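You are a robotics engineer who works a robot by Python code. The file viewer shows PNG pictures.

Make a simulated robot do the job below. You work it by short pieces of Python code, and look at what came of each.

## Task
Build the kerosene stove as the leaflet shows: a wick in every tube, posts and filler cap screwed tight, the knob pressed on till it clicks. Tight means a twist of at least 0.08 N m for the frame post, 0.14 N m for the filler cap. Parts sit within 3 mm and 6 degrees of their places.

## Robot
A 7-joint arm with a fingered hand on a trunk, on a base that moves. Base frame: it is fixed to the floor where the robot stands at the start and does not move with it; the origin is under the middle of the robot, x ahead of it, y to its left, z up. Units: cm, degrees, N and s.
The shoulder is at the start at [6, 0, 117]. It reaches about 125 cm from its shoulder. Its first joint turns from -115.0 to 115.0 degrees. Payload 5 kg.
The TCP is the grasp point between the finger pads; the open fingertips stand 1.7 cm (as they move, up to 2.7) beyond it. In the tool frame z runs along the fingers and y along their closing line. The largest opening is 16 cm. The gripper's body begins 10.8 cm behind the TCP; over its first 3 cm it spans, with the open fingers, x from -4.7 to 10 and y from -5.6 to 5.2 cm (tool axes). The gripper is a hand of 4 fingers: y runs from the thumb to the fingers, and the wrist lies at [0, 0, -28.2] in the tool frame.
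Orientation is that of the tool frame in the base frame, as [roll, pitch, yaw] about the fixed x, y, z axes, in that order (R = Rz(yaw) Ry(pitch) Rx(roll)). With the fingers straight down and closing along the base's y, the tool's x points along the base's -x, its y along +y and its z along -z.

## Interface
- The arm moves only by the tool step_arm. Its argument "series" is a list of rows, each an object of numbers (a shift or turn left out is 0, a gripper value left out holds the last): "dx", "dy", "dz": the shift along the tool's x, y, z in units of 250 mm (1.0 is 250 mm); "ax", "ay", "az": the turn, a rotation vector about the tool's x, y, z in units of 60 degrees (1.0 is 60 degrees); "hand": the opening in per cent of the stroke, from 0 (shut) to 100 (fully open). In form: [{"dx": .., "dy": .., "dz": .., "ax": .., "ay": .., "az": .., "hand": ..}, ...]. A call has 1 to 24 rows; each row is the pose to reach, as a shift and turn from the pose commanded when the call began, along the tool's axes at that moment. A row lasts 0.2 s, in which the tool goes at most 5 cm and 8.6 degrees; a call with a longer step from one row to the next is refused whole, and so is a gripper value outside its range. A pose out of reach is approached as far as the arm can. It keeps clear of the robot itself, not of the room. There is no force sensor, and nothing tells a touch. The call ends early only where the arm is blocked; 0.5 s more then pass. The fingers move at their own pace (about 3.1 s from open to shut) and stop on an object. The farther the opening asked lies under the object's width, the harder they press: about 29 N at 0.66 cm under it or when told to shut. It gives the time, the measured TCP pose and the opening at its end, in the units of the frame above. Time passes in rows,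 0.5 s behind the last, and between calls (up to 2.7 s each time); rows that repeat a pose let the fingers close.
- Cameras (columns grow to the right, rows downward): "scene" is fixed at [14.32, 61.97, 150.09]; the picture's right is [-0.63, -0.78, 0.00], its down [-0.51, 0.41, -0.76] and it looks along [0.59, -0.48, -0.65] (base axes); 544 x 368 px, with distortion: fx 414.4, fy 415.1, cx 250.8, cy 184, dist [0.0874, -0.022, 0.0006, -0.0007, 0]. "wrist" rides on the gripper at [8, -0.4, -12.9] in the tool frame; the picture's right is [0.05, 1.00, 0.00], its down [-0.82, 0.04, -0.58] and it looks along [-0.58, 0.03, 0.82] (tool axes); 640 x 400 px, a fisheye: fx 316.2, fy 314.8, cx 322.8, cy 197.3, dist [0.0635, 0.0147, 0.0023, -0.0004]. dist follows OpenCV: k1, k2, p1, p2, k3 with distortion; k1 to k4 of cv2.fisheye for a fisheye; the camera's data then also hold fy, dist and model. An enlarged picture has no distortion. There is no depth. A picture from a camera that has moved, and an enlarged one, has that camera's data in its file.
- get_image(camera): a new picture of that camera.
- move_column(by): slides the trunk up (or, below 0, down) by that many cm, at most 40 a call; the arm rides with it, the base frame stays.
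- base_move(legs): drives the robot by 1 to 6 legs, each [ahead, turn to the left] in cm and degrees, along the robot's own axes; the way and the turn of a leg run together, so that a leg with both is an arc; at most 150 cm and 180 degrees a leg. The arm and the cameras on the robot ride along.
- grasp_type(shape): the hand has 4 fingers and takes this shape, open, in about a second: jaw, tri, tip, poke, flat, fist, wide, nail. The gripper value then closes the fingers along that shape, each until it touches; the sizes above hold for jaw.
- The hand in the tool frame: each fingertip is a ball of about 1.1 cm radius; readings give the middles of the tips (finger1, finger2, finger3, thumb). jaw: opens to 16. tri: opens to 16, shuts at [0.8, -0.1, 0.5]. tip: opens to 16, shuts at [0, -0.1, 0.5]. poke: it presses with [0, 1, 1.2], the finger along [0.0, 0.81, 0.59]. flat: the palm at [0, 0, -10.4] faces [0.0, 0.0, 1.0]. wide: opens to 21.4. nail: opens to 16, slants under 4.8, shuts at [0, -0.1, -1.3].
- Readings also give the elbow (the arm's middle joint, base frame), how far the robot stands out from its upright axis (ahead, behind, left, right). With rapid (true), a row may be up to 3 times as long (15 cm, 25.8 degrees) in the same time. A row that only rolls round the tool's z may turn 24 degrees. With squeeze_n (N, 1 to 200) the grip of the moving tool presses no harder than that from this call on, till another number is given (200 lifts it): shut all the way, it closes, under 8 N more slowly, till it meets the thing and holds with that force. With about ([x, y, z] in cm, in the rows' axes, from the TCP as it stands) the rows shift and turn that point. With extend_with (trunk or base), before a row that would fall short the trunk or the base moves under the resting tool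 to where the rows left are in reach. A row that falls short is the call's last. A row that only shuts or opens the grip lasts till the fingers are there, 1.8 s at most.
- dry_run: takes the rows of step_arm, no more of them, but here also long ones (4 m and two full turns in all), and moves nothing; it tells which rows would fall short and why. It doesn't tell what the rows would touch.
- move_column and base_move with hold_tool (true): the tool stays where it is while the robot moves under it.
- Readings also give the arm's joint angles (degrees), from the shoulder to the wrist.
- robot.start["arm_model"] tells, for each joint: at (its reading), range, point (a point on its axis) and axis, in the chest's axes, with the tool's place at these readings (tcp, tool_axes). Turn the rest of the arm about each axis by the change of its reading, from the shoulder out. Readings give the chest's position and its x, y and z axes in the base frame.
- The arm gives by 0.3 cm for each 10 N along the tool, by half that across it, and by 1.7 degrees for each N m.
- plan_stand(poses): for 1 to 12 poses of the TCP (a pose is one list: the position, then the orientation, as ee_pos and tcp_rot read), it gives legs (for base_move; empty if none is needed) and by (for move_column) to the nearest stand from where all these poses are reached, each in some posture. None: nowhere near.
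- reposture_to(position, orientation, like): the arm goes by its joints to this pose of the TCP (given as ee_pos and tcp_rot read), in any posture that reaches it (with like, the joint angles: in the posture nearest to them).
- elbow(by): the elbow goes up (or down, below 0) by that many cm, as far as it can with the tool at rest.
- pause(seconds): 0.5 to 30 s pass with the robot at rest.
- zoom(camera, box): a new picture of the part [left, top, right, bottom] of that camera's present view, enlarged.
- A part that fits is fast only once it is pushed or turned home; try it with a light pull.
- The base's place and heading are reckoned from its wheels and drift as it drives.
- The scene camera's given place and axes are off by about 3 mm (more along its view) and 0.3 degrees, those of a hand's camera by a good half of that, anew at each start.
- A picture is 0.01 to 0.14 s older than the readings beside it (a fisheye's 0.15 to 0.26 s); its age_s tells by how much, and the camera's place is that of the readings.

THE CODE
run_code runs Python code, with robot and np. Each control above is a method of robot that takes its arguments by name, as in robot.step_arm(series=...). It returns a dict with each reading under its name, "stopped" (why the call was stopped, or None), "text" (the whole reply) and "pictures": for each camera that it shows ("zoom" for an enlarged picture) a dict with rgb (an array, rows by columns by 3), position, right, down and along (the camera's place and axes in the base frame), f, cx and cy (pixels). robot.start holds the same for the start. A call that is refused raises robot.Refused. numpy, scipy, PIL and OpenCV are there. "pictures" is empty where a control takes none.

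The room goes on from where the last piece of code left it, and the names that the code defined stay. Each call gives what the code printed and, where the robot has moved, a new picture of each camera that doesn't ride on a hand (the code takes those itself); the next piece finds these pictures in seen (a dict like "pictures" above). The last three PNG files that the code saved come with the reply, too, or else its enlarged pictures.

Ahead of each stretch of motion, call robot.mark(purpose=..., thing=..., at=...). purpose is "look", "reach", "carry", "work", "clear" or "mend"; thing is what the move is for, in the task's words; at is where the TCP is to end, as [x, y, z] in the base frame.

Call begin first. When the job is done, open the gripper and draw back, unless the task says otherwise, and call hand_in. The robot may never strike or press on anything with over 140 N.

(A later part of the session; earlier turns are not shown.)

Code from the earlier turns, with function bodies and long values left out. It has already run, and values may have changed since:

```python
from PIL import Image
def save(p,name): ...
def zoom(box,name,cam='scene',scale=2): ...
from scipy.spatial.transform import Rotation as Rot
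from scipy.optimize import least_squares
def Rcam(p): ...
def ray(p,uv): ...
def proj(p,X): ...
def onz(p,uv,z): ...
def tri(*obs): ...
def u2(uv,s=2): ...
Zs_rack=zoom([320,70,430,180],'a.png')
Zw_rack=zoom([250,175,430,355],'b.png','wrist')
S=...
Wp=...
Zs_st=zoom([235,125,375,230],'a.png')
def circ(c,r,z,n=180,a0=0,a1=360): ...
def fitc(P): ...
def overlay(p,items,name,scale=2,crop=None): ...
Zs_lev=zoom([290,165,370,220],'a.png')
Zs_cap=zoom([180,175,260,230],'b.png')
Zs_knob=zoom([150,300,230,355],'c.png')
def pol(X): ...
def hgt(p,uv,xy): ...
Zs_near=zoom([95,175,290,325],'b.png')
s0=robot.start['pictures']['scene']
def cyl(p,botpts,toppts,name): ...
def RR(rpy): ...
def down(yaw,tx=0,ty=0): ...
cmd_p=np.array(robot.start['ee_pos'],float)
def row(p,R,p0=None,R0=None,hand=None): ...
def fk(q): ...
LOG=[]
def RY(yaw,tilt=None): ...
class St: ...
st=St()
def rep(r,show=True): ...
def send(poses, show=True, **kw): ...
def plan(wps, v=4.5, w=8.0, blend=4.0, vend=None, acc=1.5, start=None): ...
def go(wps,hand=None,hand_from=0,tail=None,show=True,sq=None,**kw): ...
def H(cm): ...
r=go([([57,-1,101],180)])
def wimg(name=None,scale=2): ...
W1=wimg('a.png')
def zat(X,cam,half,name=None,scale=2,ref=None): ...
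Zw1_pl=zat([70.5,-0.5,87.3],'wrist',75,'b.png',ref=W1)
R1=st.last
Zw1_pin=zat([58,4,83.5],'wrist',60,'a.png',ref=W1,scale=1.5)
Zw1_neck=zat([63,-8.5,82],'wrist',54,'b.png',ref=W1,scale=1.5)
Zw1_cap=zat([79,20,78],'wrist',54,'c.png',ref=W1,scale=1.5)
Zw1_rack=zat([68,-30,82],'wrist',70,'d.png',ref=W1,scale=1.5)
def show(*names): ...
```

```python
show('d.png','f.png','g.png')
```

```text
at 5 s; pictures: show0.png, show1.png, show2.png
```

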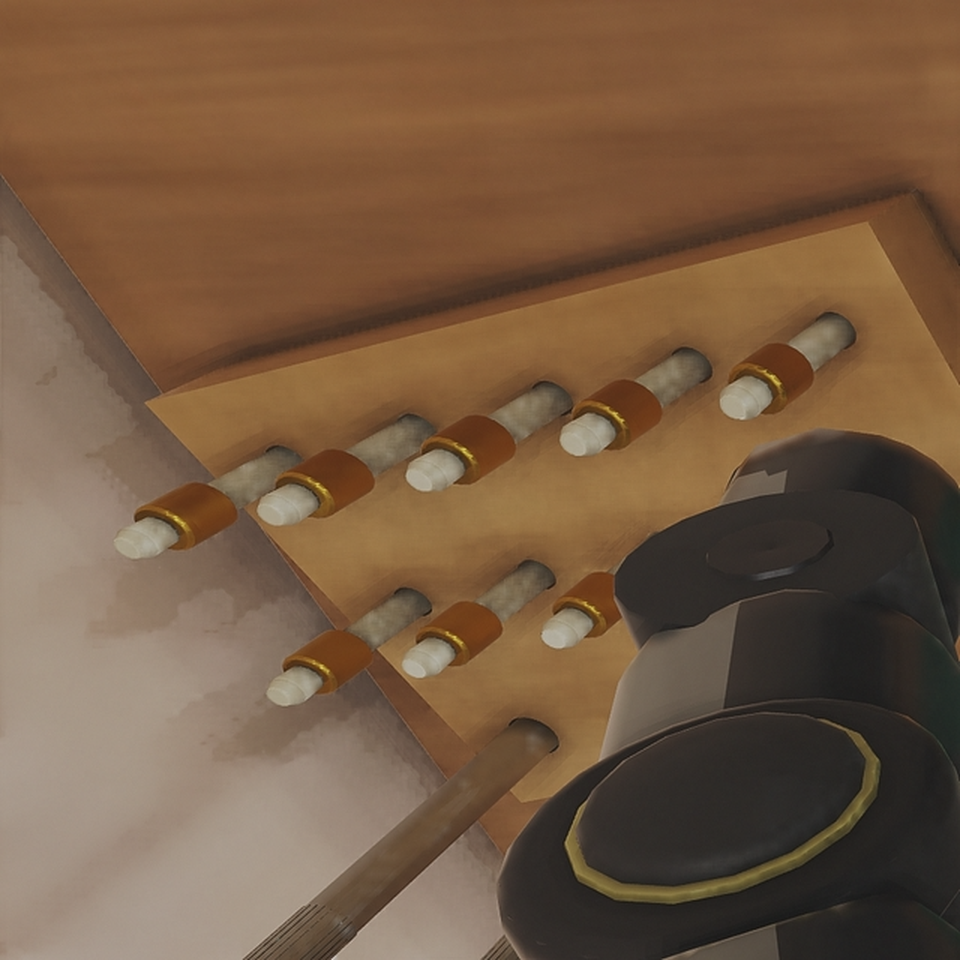

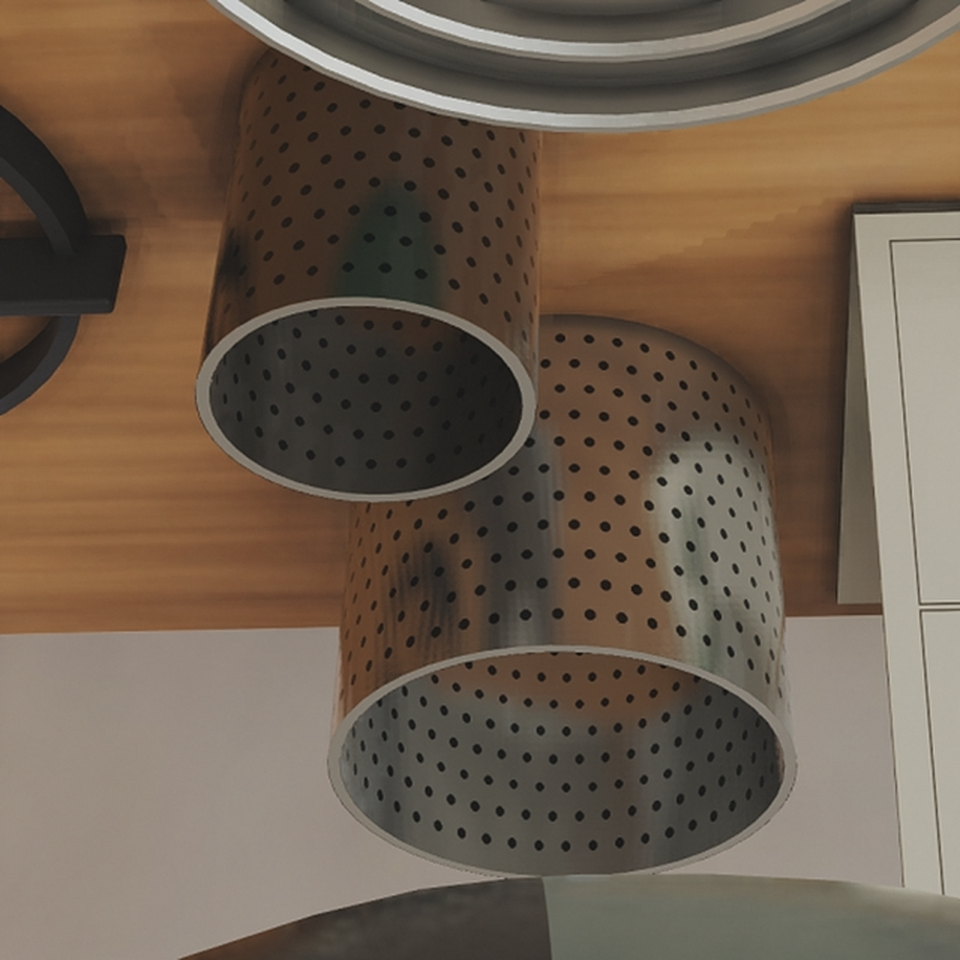

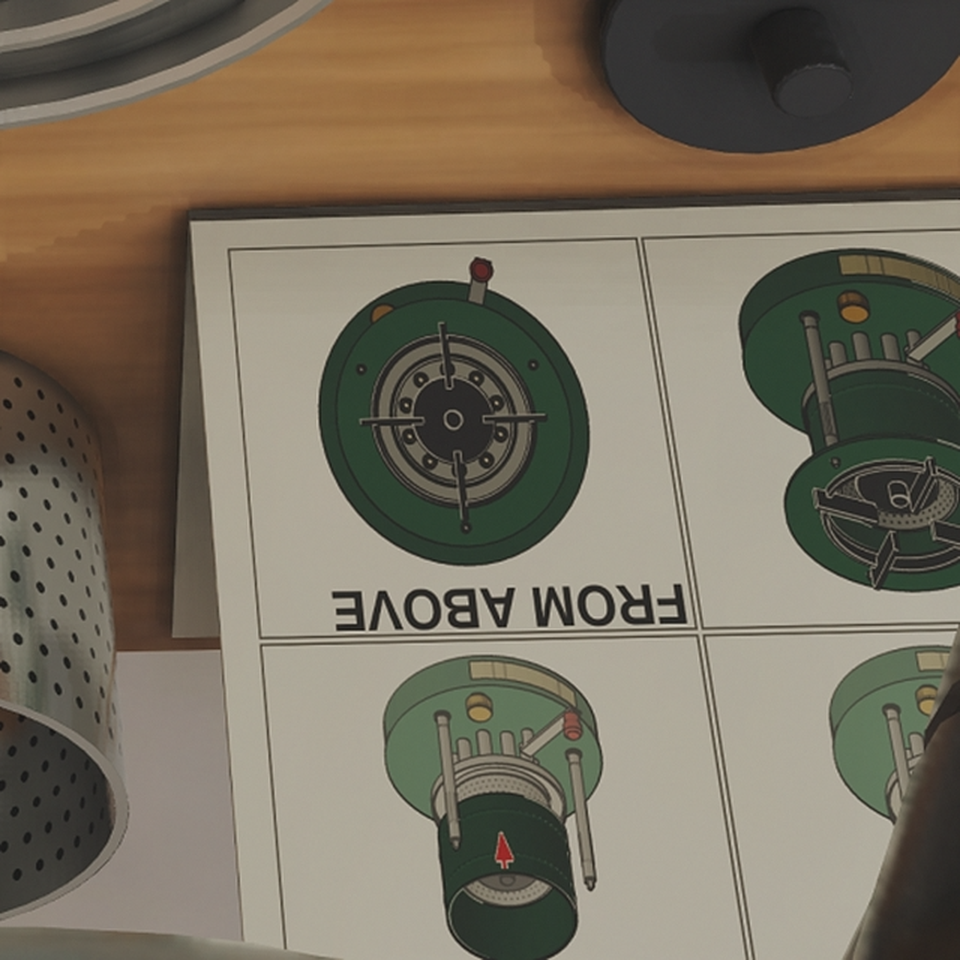

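```python
OBS=[]  # (pic, stop, name, uv, sigma_px)
STOPS={0:dict(p=np.array(robot.start['ee_pos']),R=RR(robot.start['tcp_rot']),s=(0.2,0.15))}
def newstop(r=None):
    r=st.last if r is None else r
    k=len(STOPS); STOPS[k]=dict(p=np.array(r['ee_pos']),R=RR(r['tcp_rot']),s=(0.05,0.07),cmd=(st.p.copy(),st.R)); return k
k1=newstop(R1)
def ob(p,stop,name,uv,sc=2,sig=1.0): OBS.append((p,stop,name,u2(uv,sc),sig))
names=[f'w{i}' for i in range(10)]+['p0','p1','p2','rk0','rk0b','rk1','rk2']
for n,a,b in zip(names,S,Wp):
    sg=1.5 if n[0]=='w' else 1.0
    ob(Zs_rack,'s',n,a,2,sg); ob(Zw_rack,0,n,b,2,sg)
for n,a in zip(['w0','w1','w2','w3','w4','w7','w8','w9'],[(738,403),(579,438),(424,474),(274,511),(130,544),(557,635),(418,663),(281,693)]): ob(Zw1_rack,k1,n,a,1.5,2.5)
ob(Zw1_rack,k1,'rk0',(868,223),1.5);ob(Zw1_rack,k1,'rk0b',(915,191),1.5,2);ob(Zw1_rack,k1,'rk1',(146,402),1.5)
ob(Zs_lev,'s','pin',(668,520));ob(Zw1_pin,k1,'pin',(460,353),1.5)
ob(Zs_lev,'s','sA',(80,454));ob(Zw1_pin,k1,'sA',(666,937),1.5)
ob(Zs_lev,'s','sB',(676,26));ob(Zw1_neck,k1,'sB',(479,752),1.5)
ob(Zs_lev,'s','sAw',(75,508));ob(Zw1_pin,k1,'sAw',(651,901),1.5)
ob(Zs_lev,'s','sBw',(670,76));ob(Zw1_neck,k1,'sBw',(496,709),1.5)
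ob(Zs_lev,'s','neck',(791,201));ob(Zw1_neck,k1,'neck',(647,410),1.5)
ob(Zs_lev,'s','lv0',(659,614));ob(Zw1_pin,k1,'lv0',(532,268),1.5)
ob(Zs_lev,'s','lv1',(730,590));ob(Zw1_pin,k1,'lv1',(421,233),1.5)
ob(Zs_cap,'s','cap',(714,526));ob(Zw1_cap,k1,'cap',(513,265),1.5)
ob(Zs_cap,'s','spr',(269,141));ob(Zw1_cap,k1,'spr',(397,782),1.5)
# hole rims; index i at angle about 4+36*i degrees
hs={0:(440,182),9:(510,160),8:(591,168),7:(656,204),6:(680,254),5:(650,299),4:(576,322),3:(489,314),2:(423,276),1:(405,226)}
hw={0:(704,897),9:(500,855),8:(358,728),7:(333,553),6:(452,394),5:(680,324),4:(913,380),3:(1047,533),2:(1040,710),1:(905,845)}
for i in range(10): ob(Zs_st,'s',f'h{i}',hs[i],2,1.0); ob(Zw1_pl,k1,f'h{i}',hw[i],2,1.0)
CAL=dict(w=np.zeros(6),s=np.zeros(6),st={}); PT={}
def corr(p,stop,w=None,s=None,e=None):
    q=dict(p); R=Rcam(p); o=np.array(p['position'],float)
    if stop=='s':
        s=CAL['s'] if s is None else s
        R=Rot.from_rotvec(np.radians(s[3:])).as_matrix()@R; o=o+s[:3]
    else:
        w=CAL['w'] if w is None else w; S_=STOPS[stop]; e=CAL['st'].get(stop,np.zeros(6)) if e is None else e
        Rt=S_['R'].as_matrix(); o=o+Rt@w[:3]; R=Rot.from_rotvec(np.radians(Rt@w[3:])).as_matrix()@R
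        Re=Rot.from_rotvec(np.radians(e[3:])).as_matrix(); o=S_['p']+e[:3]+Re@(o-S_['p']); R=Re@R
    q['position']=o; q['right'],q['down'],q['along']=R.T; return q
EXTRA=[]
def BA(verbose=True):
    from collections import defaultdict
    by=defaultdict(list)
    for o in OBS: by[o[2]].append(o)
    ns=[n for n in by if len({str(o[1]) for o in by[n]})>1]
    for n in ns:
        if n not in PT: PT[n]=tri(*[(corr(o[0],o[1]),o[3]) for o in by[n]])[0]
    ks=sorted({o[1] for o in OBS if o[1]!='s' and o[2] in ns})
    x0=np.r_[CAL['w'],CAL['s'],np.concatenate([CAL['st'].get(k,np.zeros(6)) for k in ks]),np.concatenate([PT[n] for n in ns])]
    grp=defaultdict(list)
    for o in OBS:
        if o[2] in ns: grp[(id(o[0]),o[1])].append(o)
    def un(x): return x[:6],x[6:12],{k:x[12+6*i:18+6*i] for i,k in enumerate(ks)},{n:x[12+6*len(ks)+3*i:15+6*len(ks)+3*i] for i,n in enumerate(ns)}
    def f(x,det=False):
        w,s,e,P=un(x); res=[w/np.r_[[0.15]*3,[0.17]*3],s/np.r_[[0.3]*3,[0.3]*3]]; D=[]
        for k in ks: res.append(e[k]/np.r_[[STOPS[k]['s'][0]]*3,[STOPS[k]['s'][1]]*3])
        for (i,k),os_ in grp.items():
            q=corr(os_[0][0],k,w,s,e.get(k)); d=proj(q,[P[o[2]] for o in os_])-np.array([o[3] for o in os_])
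            res.append((d/np.array([o[4] for o in os_])[:,None]).ravel())
            if det: D+=[(o[2],k,dd) for o,dd in zip(os_,d)]
        for g in EXTRA: res.append(np.atleast_1d(g(P)))
        return D if det else np.concatenate(res)
    sol=least_squares(f,x0,method='trf',x_scale=0.1)
    w,s,e,P=un(sol.x); CAL.update(w=w,s=s); CAL['st'].update(e); PT.update(P)
    if verbose:
        cov=np.linalg.inv(sol.jac.T@sol.jac); sd=np.sqrt(np.diag(cov))
        print('cost',sol.cost,'n',len(sol.fun)-len(sol.x),'\nw',w,sd[:6],'\ns',s,sd[6:12]); 
        for k in ks: print(k,e[k])
        print('big',[(n,k,d.round(1)) for n,k,d in f(sol.x,True) if np.abs(d).max()>2.5])
EXTRA.append(lambda P:(np.array([P[f'h{i}'][2] for i in range(10)])-np.mean([P[f'h{i}'][2] for i in range(10)]))/0.02)
EXTRA.append(lambda P:(np.array([P[f'w{i}'][2] for i in range(10)])-np.mean([P[f'w{i}'][2] for i in range(10)]))/0.02)
EXTRA.append(lambda P:np.array([P['sA'][2]-P['sB'][2],P['sAw'][2]-P['sBw'][2],P['rk0'][2]-P['rk1'][2],P['rk0'][2]-P['rk2'][2]])/0.02)
BA()
for n in PT: print(n,PT[n])
c,rr,sd=fitc([PT[f'h{i}'] for i in range(10)]); C=c; print(c,rr,sd,[pol(PT[n]) for n in ['h0','h1','h5','sA','sB','neck','pin']])
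```

```text
cost 11.934220937000697 n 83 
w [-0.01 -0.07 -0.04  0.04  0.15 -0.08] [0.14 0.14 0.14 0.11 0.14 0.13] 
s [-0.05  0.28 -0.16  0.13 -0.19 -0.03] [0.22 0.25 0.23 0.11 0.14 0.13]
0 [-0.    0.15 -0.2   0.06  0.04 -0.  ]
1 [ 0.   -0.02  0.02 -0.02  0.02  0.02]
big []
w0 [ 63.88 -23.1   83.72]
w1 [ 65.1  -27.38  83.73]
w2 [ 66.32 -31.72  83.73]
w3 [ 67.56 -36.04  83.73]
w4 [ 68.78 -40.36  83.73]
w5 [ 68.71 -21.73  83.73]
w6 [ 69.93 -26.04  83.73]
w7 [ 71.15 -30.36  83.73]
w8 [ 72.38 -34.67  83.73]
w9 [ 73.6  -38.99  83.73]
p0 [ 73.88 -20.2   94.63]
p1 [ 76.38 -28.85  94.59]
p2 [ 78.83 -37.45  94.62]
rk0 [ 60.85 -21.39  78.86]
rk0b [ 60.81 -21.46  76.12]
rk1 [ 67.11 -43.41  78.86]
rk2 [ 82.01 -39.2   78.86]
pin [55.43  3.47 85.13]
sA [64.41  8.35 83.08]
sB [66.05 -9.01 83.08]
sAw [64.4   8.37 81.84]
sBw [66.03 -9.02 81.84]
neck [60.98 -6.46 83.28]
lv0 [54.6   4.4  84.12]
lv1 [54.28  2.95 84.03]
cap [74.13 19.92 77.77]
spr [87.   20.96 79.05]
h0 [74.99  0.57 87.57]
h1 [73.84  3.3  87.57]
h2 [71.28  4.83 87.57]
h3 [68.34  4.51 87.57]
h4 [66.11  2.55 87.57]
h5 [65.46 -0.33 87.57]
h6 [66.61 -3.05 87.57]
h7 [69.15 -4.55 87.57]
h8 [72.1  -4.27 87.57]
h9 [74.34 -2.32 87.57]
[70.23  0.13] 4.792298689518167 0.01604558445500381 [(4.78, 5.3), (4.81, 41.3), (4.79, -174.5), (10.07, 125.3), (10.05, -114.6), (11.35, -144.5), (15.17, 167.3)]
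at 5 s; pictures: none, as the robot has not moved
```

```python
ZT=76.1
q=corr(Zs_knob,'s')
kb=fitc(onz(q,u2([(466,435),(480,460),(520,476),(560,466),(583,440),(590,410)]),ZT));print('knob bottom',kb,hgt(q,u2((512,314)),kb[0]))
print('counter',[onz(corr(s0,'s'),(152,329),z) for z in (76,80,84)])
KN=kb[0]
r=go([([KN[0]-0.5,KN[1],97],222),([KN[0],KN[1],85],225)],hand=H(4.6),blend=7)
print(r['fingertips'])
k2=newstop(); W2=wimg('a.png'); Zw2=zat([*KN,78],'wrist',54,'b.png',ref=W2,scale=1.5); zat([*KN,85],'scene',90,'c.png');
```

```text
knob bottom (array([55.43, 44.63]), np.float64(0.8763297078552692), np.float64(0.008250823813861238)) (np.float64(78.81410197413977), np.float64(0.048286823307779184))
counter [array([60.37, 49.84, 76.  ]), array([57.87, 50.51, 80.  ]), array([55.38, 51.18, 84.  ])]
t 8.3 pos [55.4, 44.69, 84.9] err [-0.03  0.06 -0.1 ] roterr [-0.28  0.   -0.2 ] w 4.68 q [-19.3, 46.9, 37.2, 113.6, -48.3, 36.5, -45.9]  
[[3.05, 12.44, -1.44], [0.04, 3.38, 0.67], [-2.97, 12.52, -1.52], [-0.04, -3.57, 0.4]]
at 8 s; pictures: scene, a.png, b.png, c.png
```

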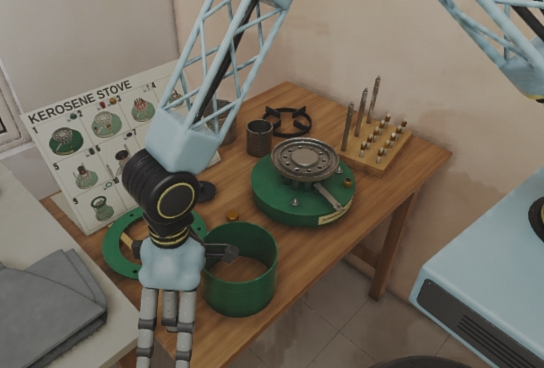

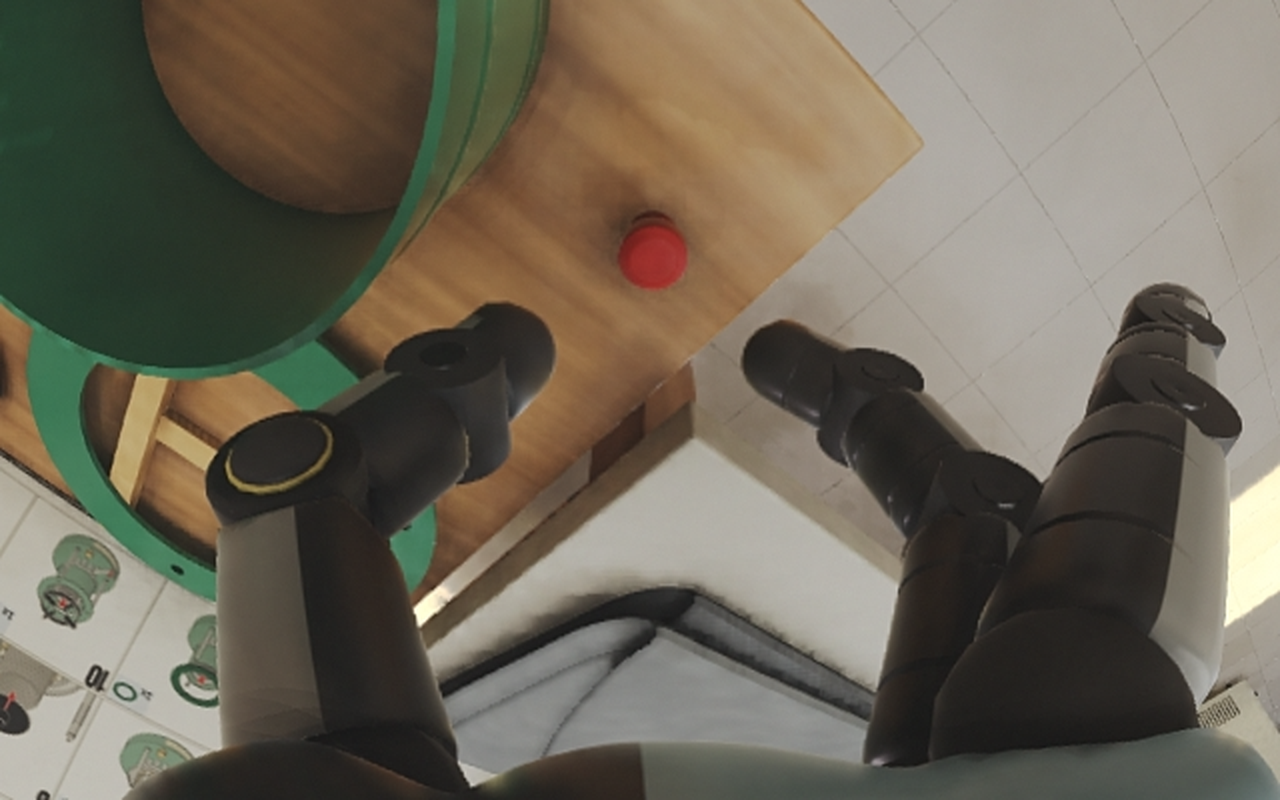

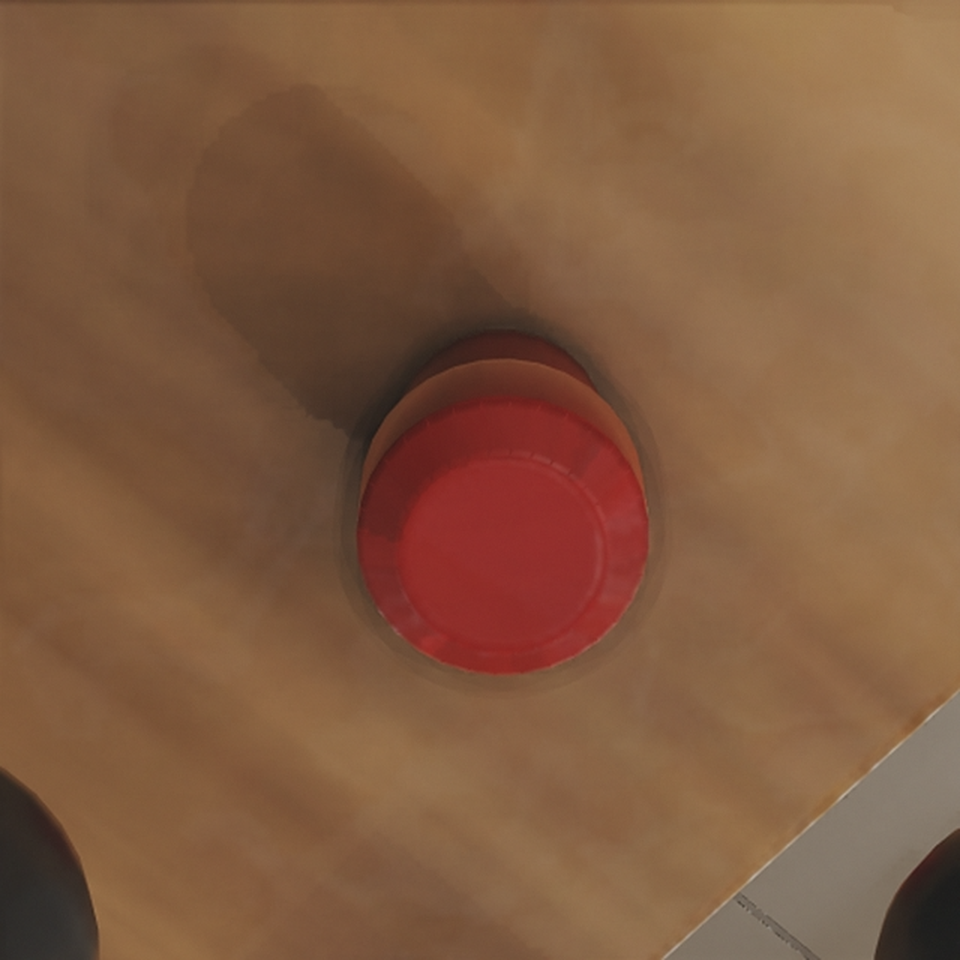

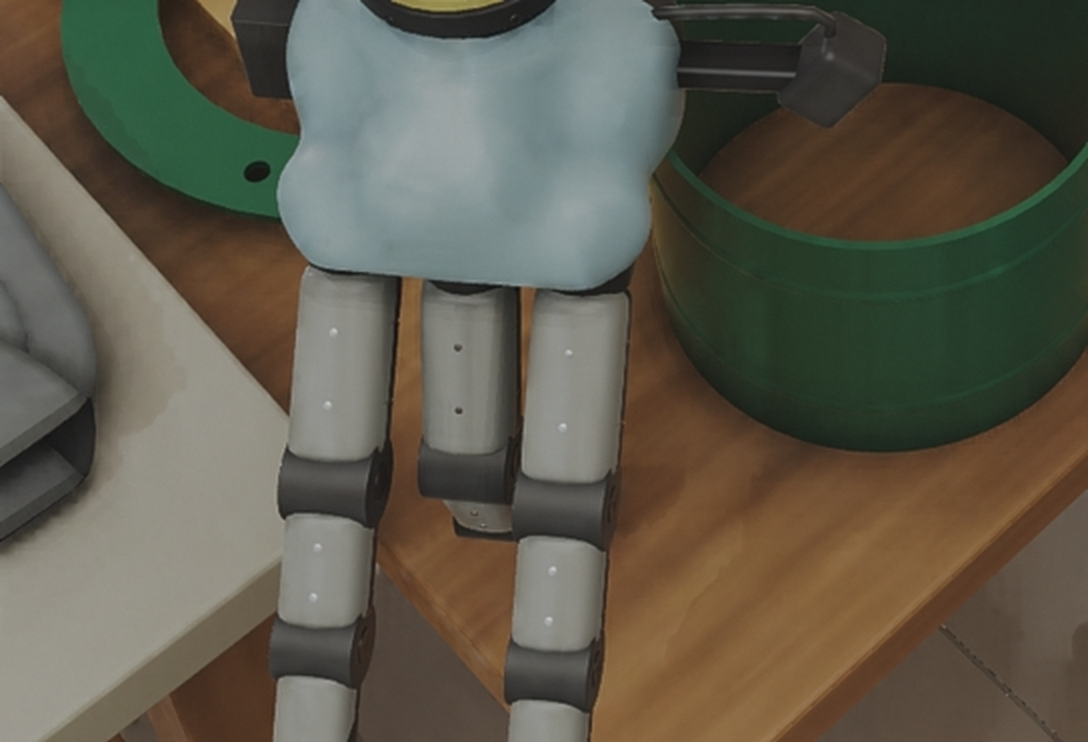

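```python
def intool(p,stop):
    q=corr(p,stop,e=np.zeros(6)); S_=STOPS[stop]; Ri=S_['R'].inv()
    q['position']=Ri.apply(q['position']-S_['p'])
    for k in ('right','down','along'): q[k]=Ri.apply(q[k])
    return q
def onplane(p,uv,n,d):
    D=ray(p,uv); o=np.array(p['position']); n=np.array(n,float); t=(d-o@n)/(D@n); return o+D*t[:,None]
T2=intool(W2,k2)
print('thumb knuckle ring',onplane(T2,u2([(280,455),(228,475),(332,440),(207,490),(445,352),(386,360),(217,740),(325,740),(456,760)]),[1,0,0],1.3))
print('finger',onplane(T2,u2([(990,488),(1042,495),(880,370),(922,385)]),[1,0,0],1.2))
print('tips',onplane(T2,u2([(555,350),(500,303),(741,360),(780,320)]),[1,0,0],0))
ob(Zs_knob,'s','knob',(512,314));ob(Zw2,k2,'knob',(500,556),1.5)
ob(Zs_near,'s','rgA',(239,200));ob(W2,k2,'rgA',(178,569),2,0.7)
BA(); print(PT['knob'],PT['rgA'],PT['pin'],PT['rk0b'])
q=corr(W2,k2)
rim=u2([(0,298),(60,345),(150,374),(230,372),(310,340),(380,272),(425,190),(448,100),(455,10)])
for z in (86.5,87,87.5): print(z,fitc(onz(q,rim,z)))
```

```text
thumb knuckle ring [[  1.3   -6.39  -5.58]
 [  1.3   -7.11  -6.17]
 [  1.3   -5.6   -5.1 ]
 [  1.3   -7.3   -6.56]
 [  1.3   -4.34  -2.14]
 [  1.3   -5.49  -2.53]
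 [  1.3   -5.05 -10.47]
 [  1.3   -3.76 -10.22]
 [  1.3   -2.26 -10.25]]
finger [[ 1.2   5.74 -5.57]
 [ 1.2   6.76 -5.75]
 [ 1.2   4.77 -1.89]
 [ 1.2   5.58 -2.39]]
tips [[ 0.   -2.4   0.24]
 [-0.   -4.23  2.63]
 [ 0.    2.14  0.17]
 [ 0.    3.52  2.41]]
cost 13.149454830333443 n 85 
w [ 0.05 -0.04 -0.01  0.04  0.17 -0.05] [0.13 0.12 0.14 0.1  0.13 0.12] 
s [-0.16  0.52 -0.05  0.15 -0.16 -0.05] [0.2  0.19 0.22 0.09 0.13 0.12]
0 [-0.03  0.1  -0.2   0.05  0.04 -0.01]
1 [ 0.01 -0.    0.01 -0.    0.02  0.02]
2 [-0.01 -0.02  0.   -0.01 -0.01 -0.01]
big []
[55.4  44.76 78.64] [89.48 39.53 77.64] [55.39  3.52 85.01] [ 60.77 -21.47  75.98]
86.5 (array([57.96, 30.53]), np.float64(8.096355129184799), np.float64(0.047564694648061484))
87 (array([57.61, 30.9 ]), np.float64(7.737020648111099), np.float64(0.04545366634012426))
87.5 (array([57.26, 31.26]), np.float64(7.3776861670369565), np.float64(0.043342638032191065))
at 8 s; pictures: none, as the robot has not moved
```

```python
ZT=76.0
def tcp_for(X,yaw,tilt=(0,0),off=(0,-0.1,0.5)): return np.array(X,float)-RY(yaw,tilt).apply(off)
KN=PT['knob'][:2].copy()
g=tcp_for([*KN,77.9],245)
r=go([(g+[0,0,4],243),(g,245)],hand=H(3.8),tail=[0],blend=2,vend=0.8,sq=25)
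print(r['fingertips'])
k3=newstop(); W3=wimg('a.png'); Zw3=zat([*KN,78],'wrist',54,'b.png',ref=W3,scale=1.5)
```

```text
t 12.0 pos [55.31, 44.86, 78.31] err [-0.    0.05 -0.09] roterr [-0.22 -0.23 -0.3 ] w 0.01 q [-20.2, 53.9, 36.0, 112.6, -58.6, 34.0, -57.7]  
[[3.01, 12.31, -1.36], [-0.04, 0.66, 0.61], [-2.92, 12.32, -1.4], [0.03, -1.13, 0.38]]
at 12 s; pictures: scene, a.png, b.png
```

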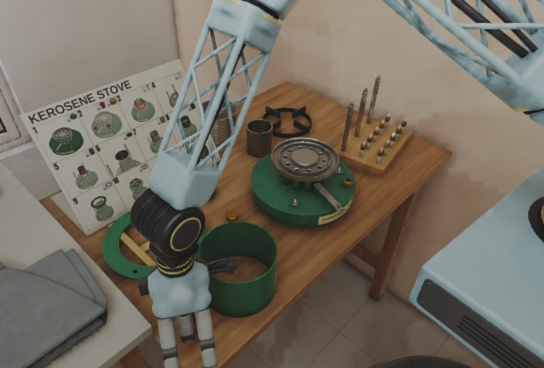

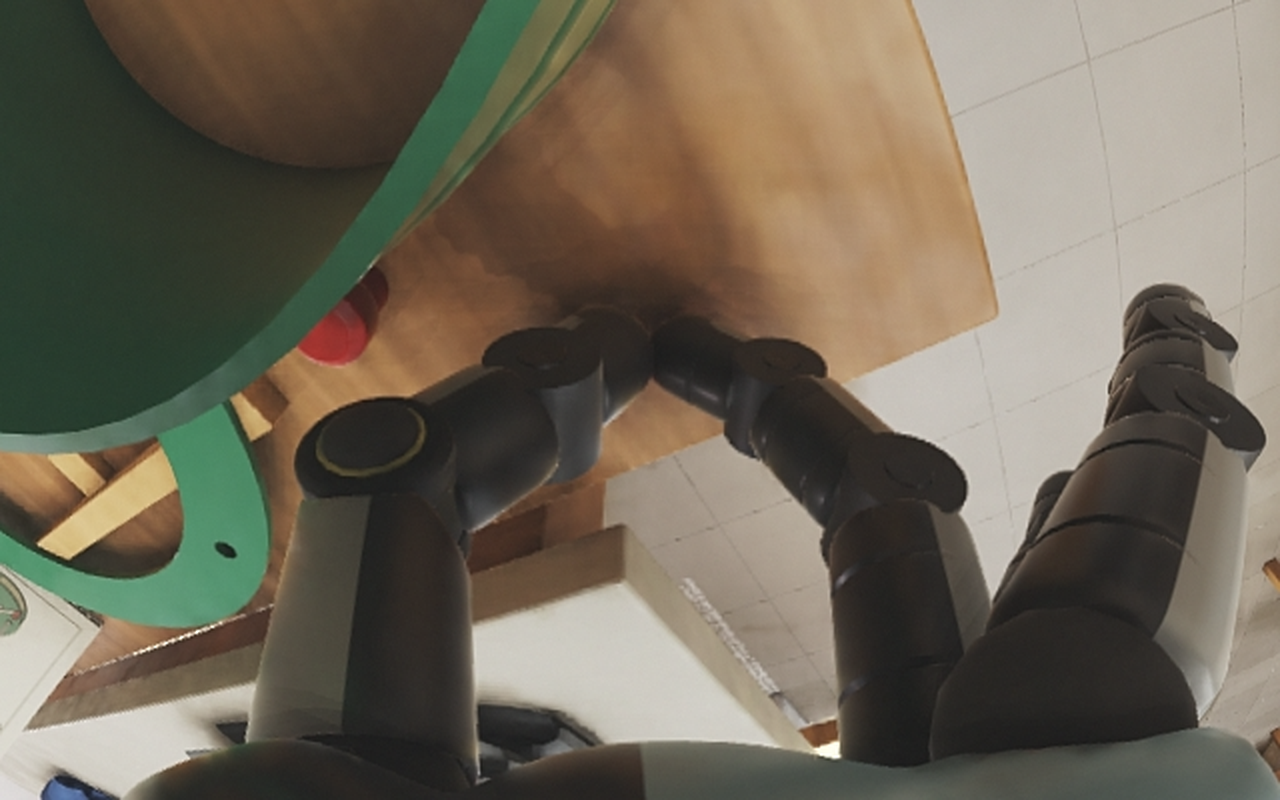

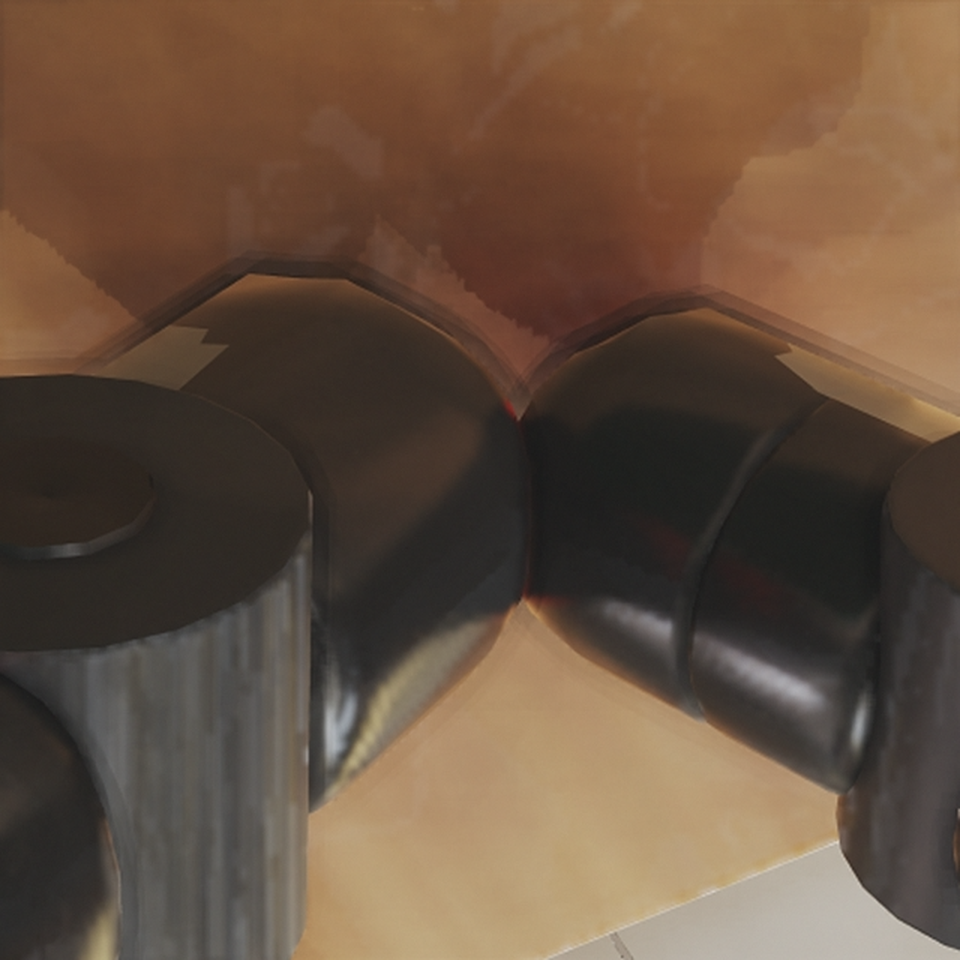

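```python
Zw3b=zoom([115,100,223,208],'a.png','wrist',1.5)
q=corr(Zw3b,k3)
Zs3=zat([62,42,78],'scene',60,'b.png')
print(onz(corr(W3,k3),u2((325,338)),78.6))
print(st.last['text'])
```

```text
[62.3  40.91 78.6 ]
clock: 12.0
ee_pos: [55.31, 44.86, 78.31]
tcp_rot: [-179.7, -0.1, -115.3]
gripper_width: 0.01
shape: tip
fingertips: [[3.01, 12.31, -1.36], [-0.04, 0.66, 0.61], [-2.92, 12.32, -1.4], [0.03, -1.13, 0.38]]
joint angles: [-20.2, 53.9, 36.0, 112.6, -58.6, 34.0, -57.7]
elbow: [54.55, 16.99, 143.62]
joints allow a turn about the tool's z of: [330.0, -120.0]
trunk travel left (down, up): [-52.5, 46.5]
robot x, y, heading: [9.87, -0.02, -0.1]
stands out: [54.8, 31.0, 54.4, 35.0]
chest position: [9.92, -0.02, 117.0]
chest axes: [[1.0, -0.0009, -0.0001], [0.0009, 1.0, -0.0003], [0.0001, 0.0003, 1.0]]
at 12 s; pictures: a.png, b.png
```

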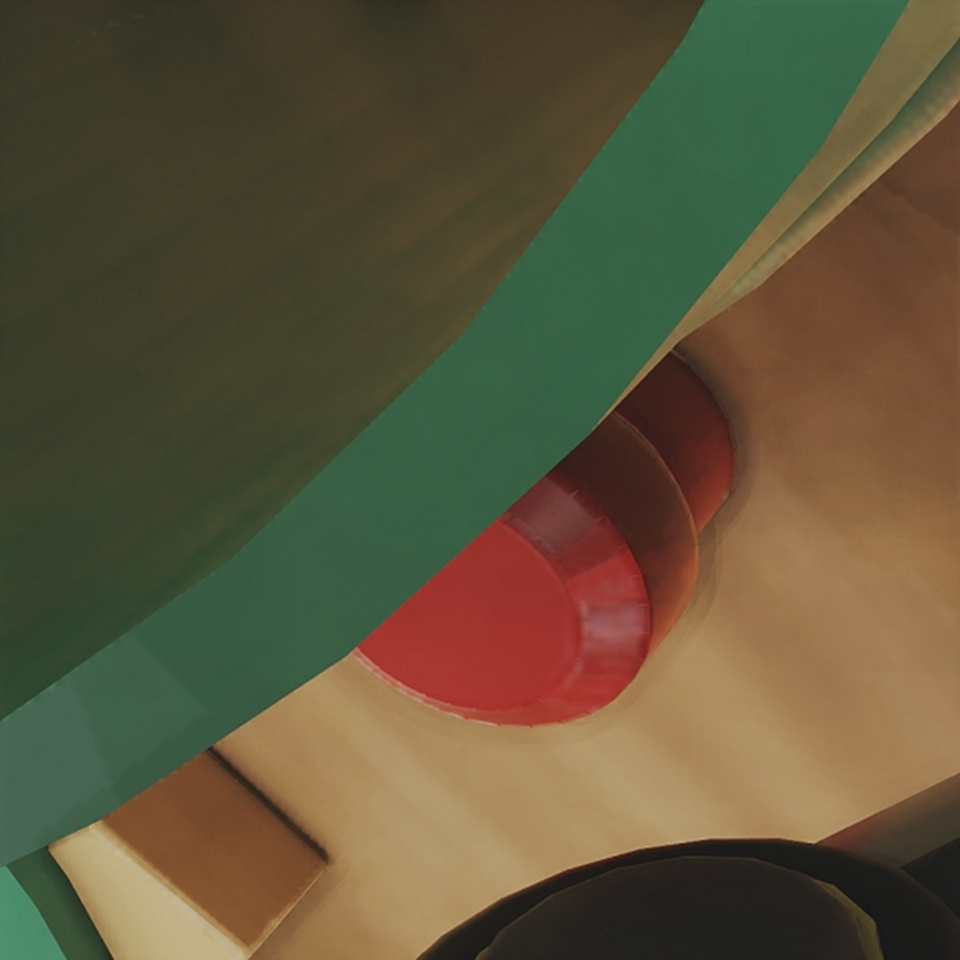

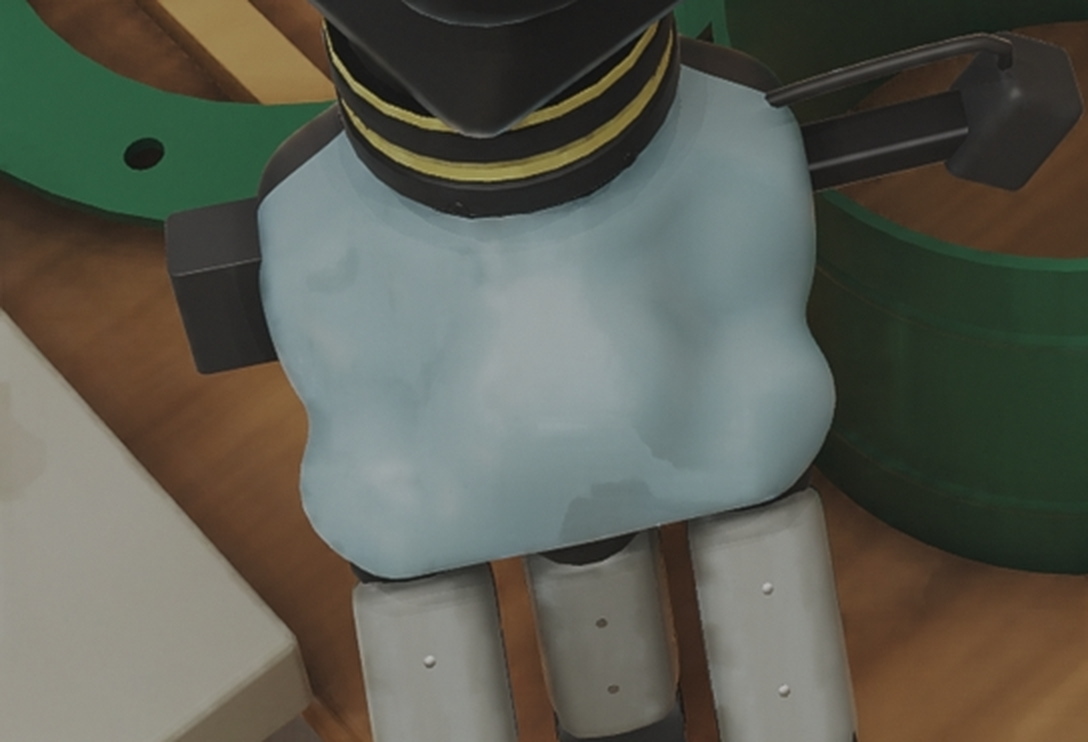

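```python
T3=intool(Zw3,k3)
print('tip contact',onplane(T3,u2([(520,415),(527,508),(525,598),(250,275),(345,280),(700,310)],1.5),[1,0,0],0))
Zw3c=zoom([445,105,553,213],'a.png','wrist',1.5)
Zw3d=zoom([60,200,168,308],'b.png','wrist',1.5)
def crop(p,c,h,name,sc=8):
    x0,y0=int(c[0]-h),int(c[1]-h); im=Image.fromarray(p['rgb']).crop((x0,y0,x0+2*h,y0+2*h)).resize((2*h*sc,2*h*sc),Image.BICUBIC); im.save(name); return x0,y0
print(crop(W2,(461,72),20,'c.png',16))
q=corr(Zw3b,k3)
print('knob top',fitc(onz(q,u2([(358,652),(420,695),(490,711),(555,690),(580,625),(555,560),(505,522)],1.5),78.64)))
for z in (75.7,76,76.3): print('knob bottom',z,fitc(onz(q,u2([(675,352),(712,390),(733,435),(733,480),(715,512)],1.5),z)))
print('batten',onz(q,u2([(330,860),(212,748)],1.5),ZT))
```

```text
tip contact [[ 0.    0.09  1.42]
 [ 0.    0.12  0.36]
 [ 0.    0.1  -0.56]
 [ 0.   -1.65  3.06]
 [ 0.   -1.03  3.06]
 [ 0.    1.26  2.88]]
(441, 52)
knob top (array([62.35, 40.76]), np.float64(0.8248286588078801), np.float64(0.01061973698965116))
knob bottom 75.7 (array([62.53, 40.82]), np.float64(0.9228551227849771), np.float64(0.0005159992255805665))
knob bottom 76 (array([62.33, 40.75]), np.float64(0.9050304868852668), np.float64(0.0005060328743204694))
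knob bottom 76.3 (array([62.13, 40.68]), np.float64(0.8872058509924965), np.float64(0.0004960665230595141))
batten [[67.14 43.12 76.  ]
 [67.24 41.83 76.  ]]
at 12 s; pictures: a.png, b.png, c.png
```

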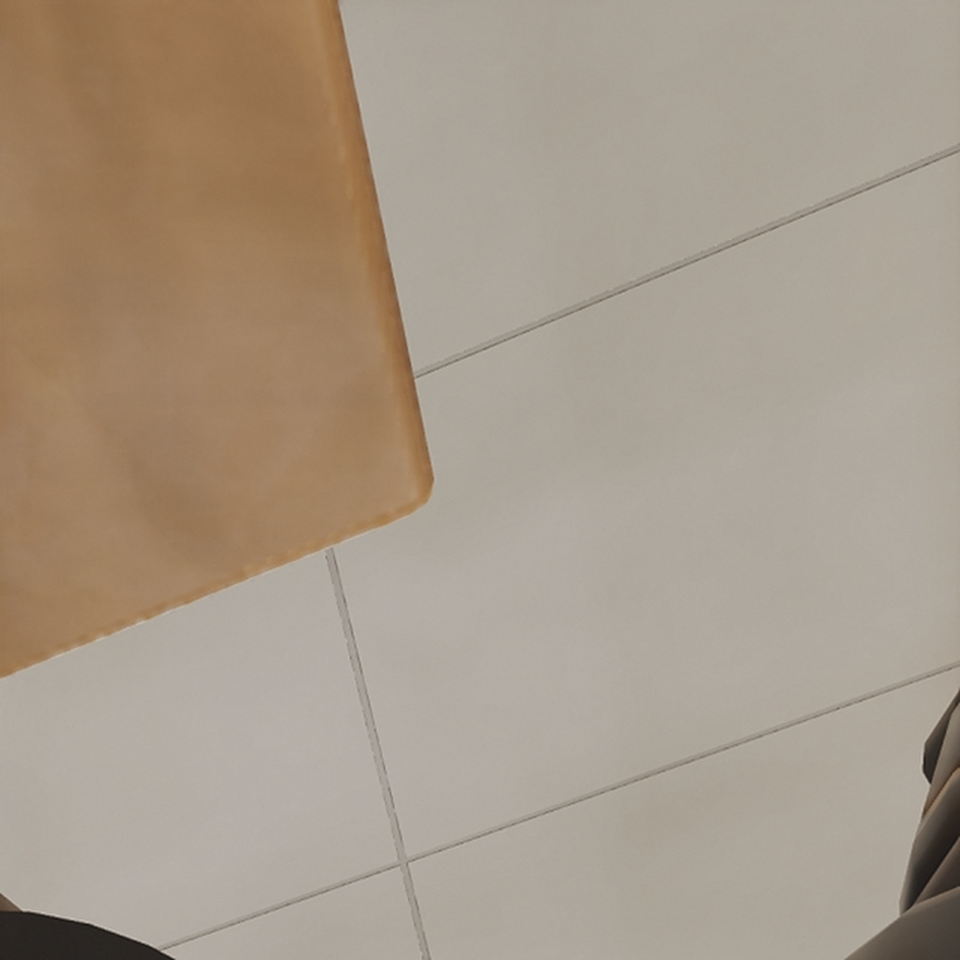

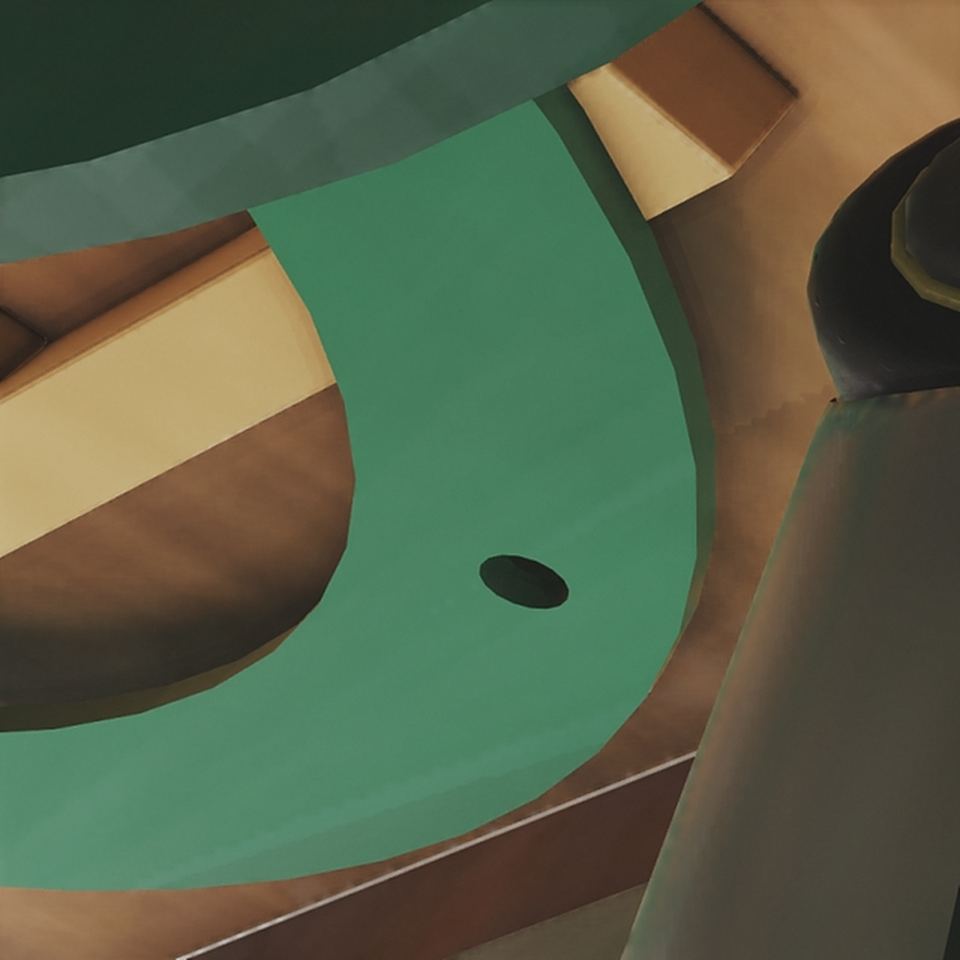

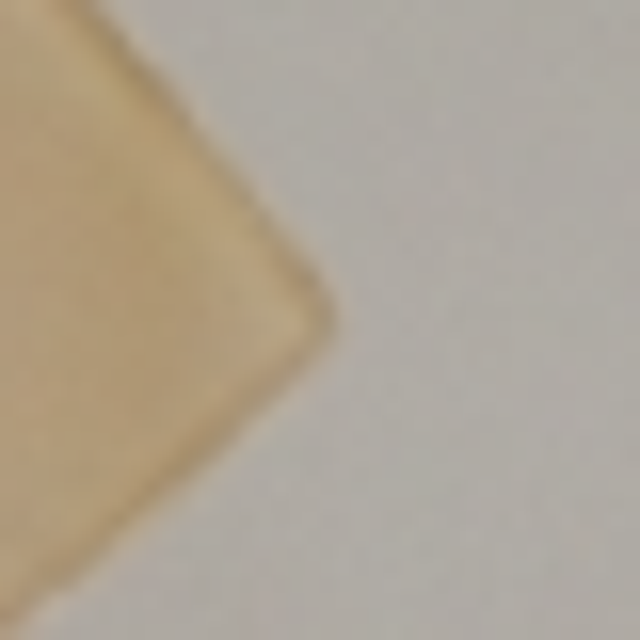

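```python
ob(Zs_near,'s','rgB',(257,476));ob(Zw3d,k3,'rgB',(524,581),1.5)
OBS.append((W2,k2,'tc',np.array([441+338/16-0.5,52+320/16-0.5]),0.5)); ob(Zw3c,k3,'tc',(436,497),1.5,3)
BA(); print(PT['tc'],PT['rgB'],PT['rgA'],PT['knob'],PT['pin'])
print('counter',tri((corr(W2,k2),u2((693,437))),(corr(W3,k3),u2((623,583)))),tri((corr(W2,k2),u2((693,405))),(corr(W3,k3),u2((623,527)))))
T3w=intool(W3,k3)
print('idle',onplane(T2,u2([(1175,395),(1178,315),(1060,690)]),[1,0,0],4.2))
print('shut thumb',onplane(T3w,u2([(372,437),(543,350)]),[1,0,0],1.3),'finger',onplane(T3w,u2([(910,472),(782,358)]),[1,0,0],1.2))
```

```text
cost 13.854761104272042 n 87 
w [ 0.11 -0.09 -0.01  0.04  0.21 -0.05] [0.12 0.11 0.14 0.1  0.13 0.12] 
s [-0.22  0.56 -0.04  0.13 -0.13 -0.06] [0.19 0.18 0.22 0.09 0.13 0.12]
0 [-0.04  0.09 -0.19  0.04  0.04 -0.01]
1 [ 0.01 -0.    0.01 -0.    0.02  0.02]
2 [-0.02 -0.02 -0.01 -0.01  0.   -0.  ]
3 [ 0.02 -0.    0.01  0.   -0.01 -0.01]
big []
[45.76 48.09 76.36] [73.39 46.71 77.68] [89.49 39.48 77.56] [55.41 44.73 78.47] [55.32  3.49 84.97]
counter (array([58.27, 50.06, 80.2 ]), [0.02937280518755442, 0.029372805187553225]) (array([58.56, 50.61, 77.45]), [0.007960492953469091, 0.007960492953449746])
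idle [[  4.2    7.07  -6.91]
 [  4.2    9.69  -4.06]
 [  4.2    2.6  -10.99]]
shut thumb [[ 1.3  -5.02 -4.67]
 [ 1.3  -2.35 -1.52]] finger [[ 1.2   4.57 -4.92]
 [ 1.2   2.83 -1.22]]
at 12 s; pictures: none, as the robot has not moved
```

```python
def RY(yaw,tilt=None):
    R=down(yaw)
    return R if tilt is None else R*Rot.from_rotvec(np.radians([tilt[1],tilt[0],0]))
def seg(a,b,r,n=8): return [(*(np.array(a,float)*(1-t)+np.array(b,float)*t),r) for t in np.linspace(0,1,n)]
def handmodel(w,shape='tip',tips=True):
    f=min(w,8)/4.68
    th=[(0,-3.8,-10.5),(0,-5.02-1.37*f,-4.67-0.9*f),(0,-2.35-2.0*f,-1.52-0.6*f),(0,-1.3-w/2,0.4)]
    fi=lambda x:[(x,2.8,-11),(x,4.57+1.17*f,-4.92-0.65*f),(x,2.83+1.95*f,-1.22-0.67*f),(x,1.1+w/2,0.6)]
    idle=lambda x:[(x,2.8,-11),(x,7.1,-6.9),(x,9.7,-4.1),(x,12.3,-1.35)]
    ch=[(th,(1.6,1.5,1.3)),(fi(0),(1.45,1.3,1.1)),(fi(3) if shape in('jaw','tri') else idle(3),(1.45,1.3,1.15)),(fi(-3) if shape=='jaw' else idle(-3),(1.45,1.3,1.15))]
    Sx=[]
    for c,rs in ch:
        for i in range(3): Sx+=seg(c[i],c[i+1],rs[i])
    for x in (-2.5,0,2.5):
        for y in (-3,0,3):
            for z in (-13,-16,-19): Sx.append((x,y,z,2.6))
    Sx+=seg((5,-0.4,-14),(8.3,-0.4,-13.5),2.2,3)+seg((0,0,-21),(0,0,-30),4.2,4)
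    return np.array(Sx)
def cylpts(c,r,z0,z1,top=False):
    n=max(12,int(r*12)); P=[circ(c,r,z,n) for z in np.linspace(z0,z1,max(2,int((z1-z0)/0.5)+1))]
    if top: P+=[circ(c,rr,z1,max(6,int(rr*12))) for rr in np.arange(0,r,0.5)]
    return np.vstack(P)
def boxpts(o,a,b,z):
    o,a,b=map(lambda v:np.array(v,float),(o,a,b)); return np.array([[*(o+a*s+b*t),z] for s in np.linspace(0,1,int(np.linalg.norm(a)*2)+2) for t in np.linspace(0,1,int(np.linalg.norm(b)*2)+2)])
from scipy.spatial import cKDTree
ENV={'shield':cylpts((57.6,30.9),7.8,76,87),'counter':boxpts((58.27,50.06),(30,2.9),(-2,20),80.2),'ring':np.vstack([circ((79.4,38.4),r,77.6) for r in np.arange(8.2,11.9,0.5)]+[boxpts((67.14,43.12),(4,0.3),(0.15,-1.6),77.2)])}
def clear(p,yaw,tilt,w,shape='tip',skip=(),env=None,all_=False):
    M=handmodel(w,shape); X=RY(yaw,tilt).apply(M[:,:3])+np.array(p); out={}
    for k,P in (ENV if env is None else env).items():
        if k in skip: continue
        d,_=cKDTree(P).query(X); out[k]=round(float((d-M[:,3]).min()),2)
    return out if all_ else {k:v for k,v in out.items() if v<2.5}
q=corr(Zw3b,k3); print(fitc(onz(q,u2([(358,652),(420,695),(490,711),(555,690),(580,625),(555,560),(505,522)],1.5),78.55)))
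for yaw in (228,234,240,246):
    for a in (0,8): print(yaw,a,clear([62.35,40.76,78.3],yaw,(a,0),4.0))
```

```text
(array([62.45, 40.7 ]), np.float64(0.8307451508084729), np.float64(0.010705836329971897))
228 0 {'shield': 1.23, 'counter': 1.03, 'ring': 1.59}
228 8 {'shield': 1.35, 'counter': 0.52, 'ring': 1.59}
234 0 {'shield': 0.86, 'counter': 1.9, 'ring': 1.38}
234 8 {'shield': 1.7, 'counter': 1.23, 'ring': 1.38}
240 0 {'shield': 0.42, 'ring': 1.2}
240 8 {'shield': 1.6, 'counter': 2.08, 'ring': 1.2}
246 0 {'shield': -0.1, 'ring': 1.07}
246 8 {'shield': 1.12, 'ring': 1.07}
at 12 s; pictures: none, as the robot has not moved
```

```python
def tcp_for(X,yaw,tilt=(0,0),off=(0,0,0.5)): return np.array(X,float)-RY(yaw,tilt).apply(off)
KN=np.array([62.4,40.73])
g=tcp_for([*KN,77.85],232)
robot.mark(purpose='mend',thing='knob',at=g.tolist())
wps=[(st.p+[0,0,4.2],245),(g+[0,0,4.2],232),(g,232)]
print([clear(p,y,t,4.0) for p,y,t in plan(wps,blend=2,v=2.5,vend=0.7)])
r=go(wps,hand=H(3.6),blend=2,v=2.5,vend=0.7)
print(r['fingertips'])
k4=newstop(); W4=wimg('a.png'); Zw4=zat([*KN,78],'wrist',54,'b.png',ref=W4,scale=1.5)
```

```text
[{'shield': 2.38}, {'shield': 2.21}, {'shield': 1.67}, {'shield': 1.38}, {'shield': 1.46}, {'shield': 1.55, 'ring': 2.29}, {'shield': 1.39, 'counter': 1.95, 'ring': 1.59}, {'shield': 1.01, 'counter': 1.59, 'ring': 1.41}]
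t 14.1 pos [62.42, 40.57, 78.36] err [ 0.02 -0.16  0.01] roterr [-0.06 -0.08 -0.  ] w 3.67 q [-14.3, 54.6, 34.6, 109.4, -55.2, 34.2, -56.1]  
[[3.0, 11.95, -1.07], [-0.03, 2.79, 0.63], [-2.99, 11.86, -1.0], [0.01, -3.06, 0.36]]
at 14 s; pictures: scene, a.png, b.png
```

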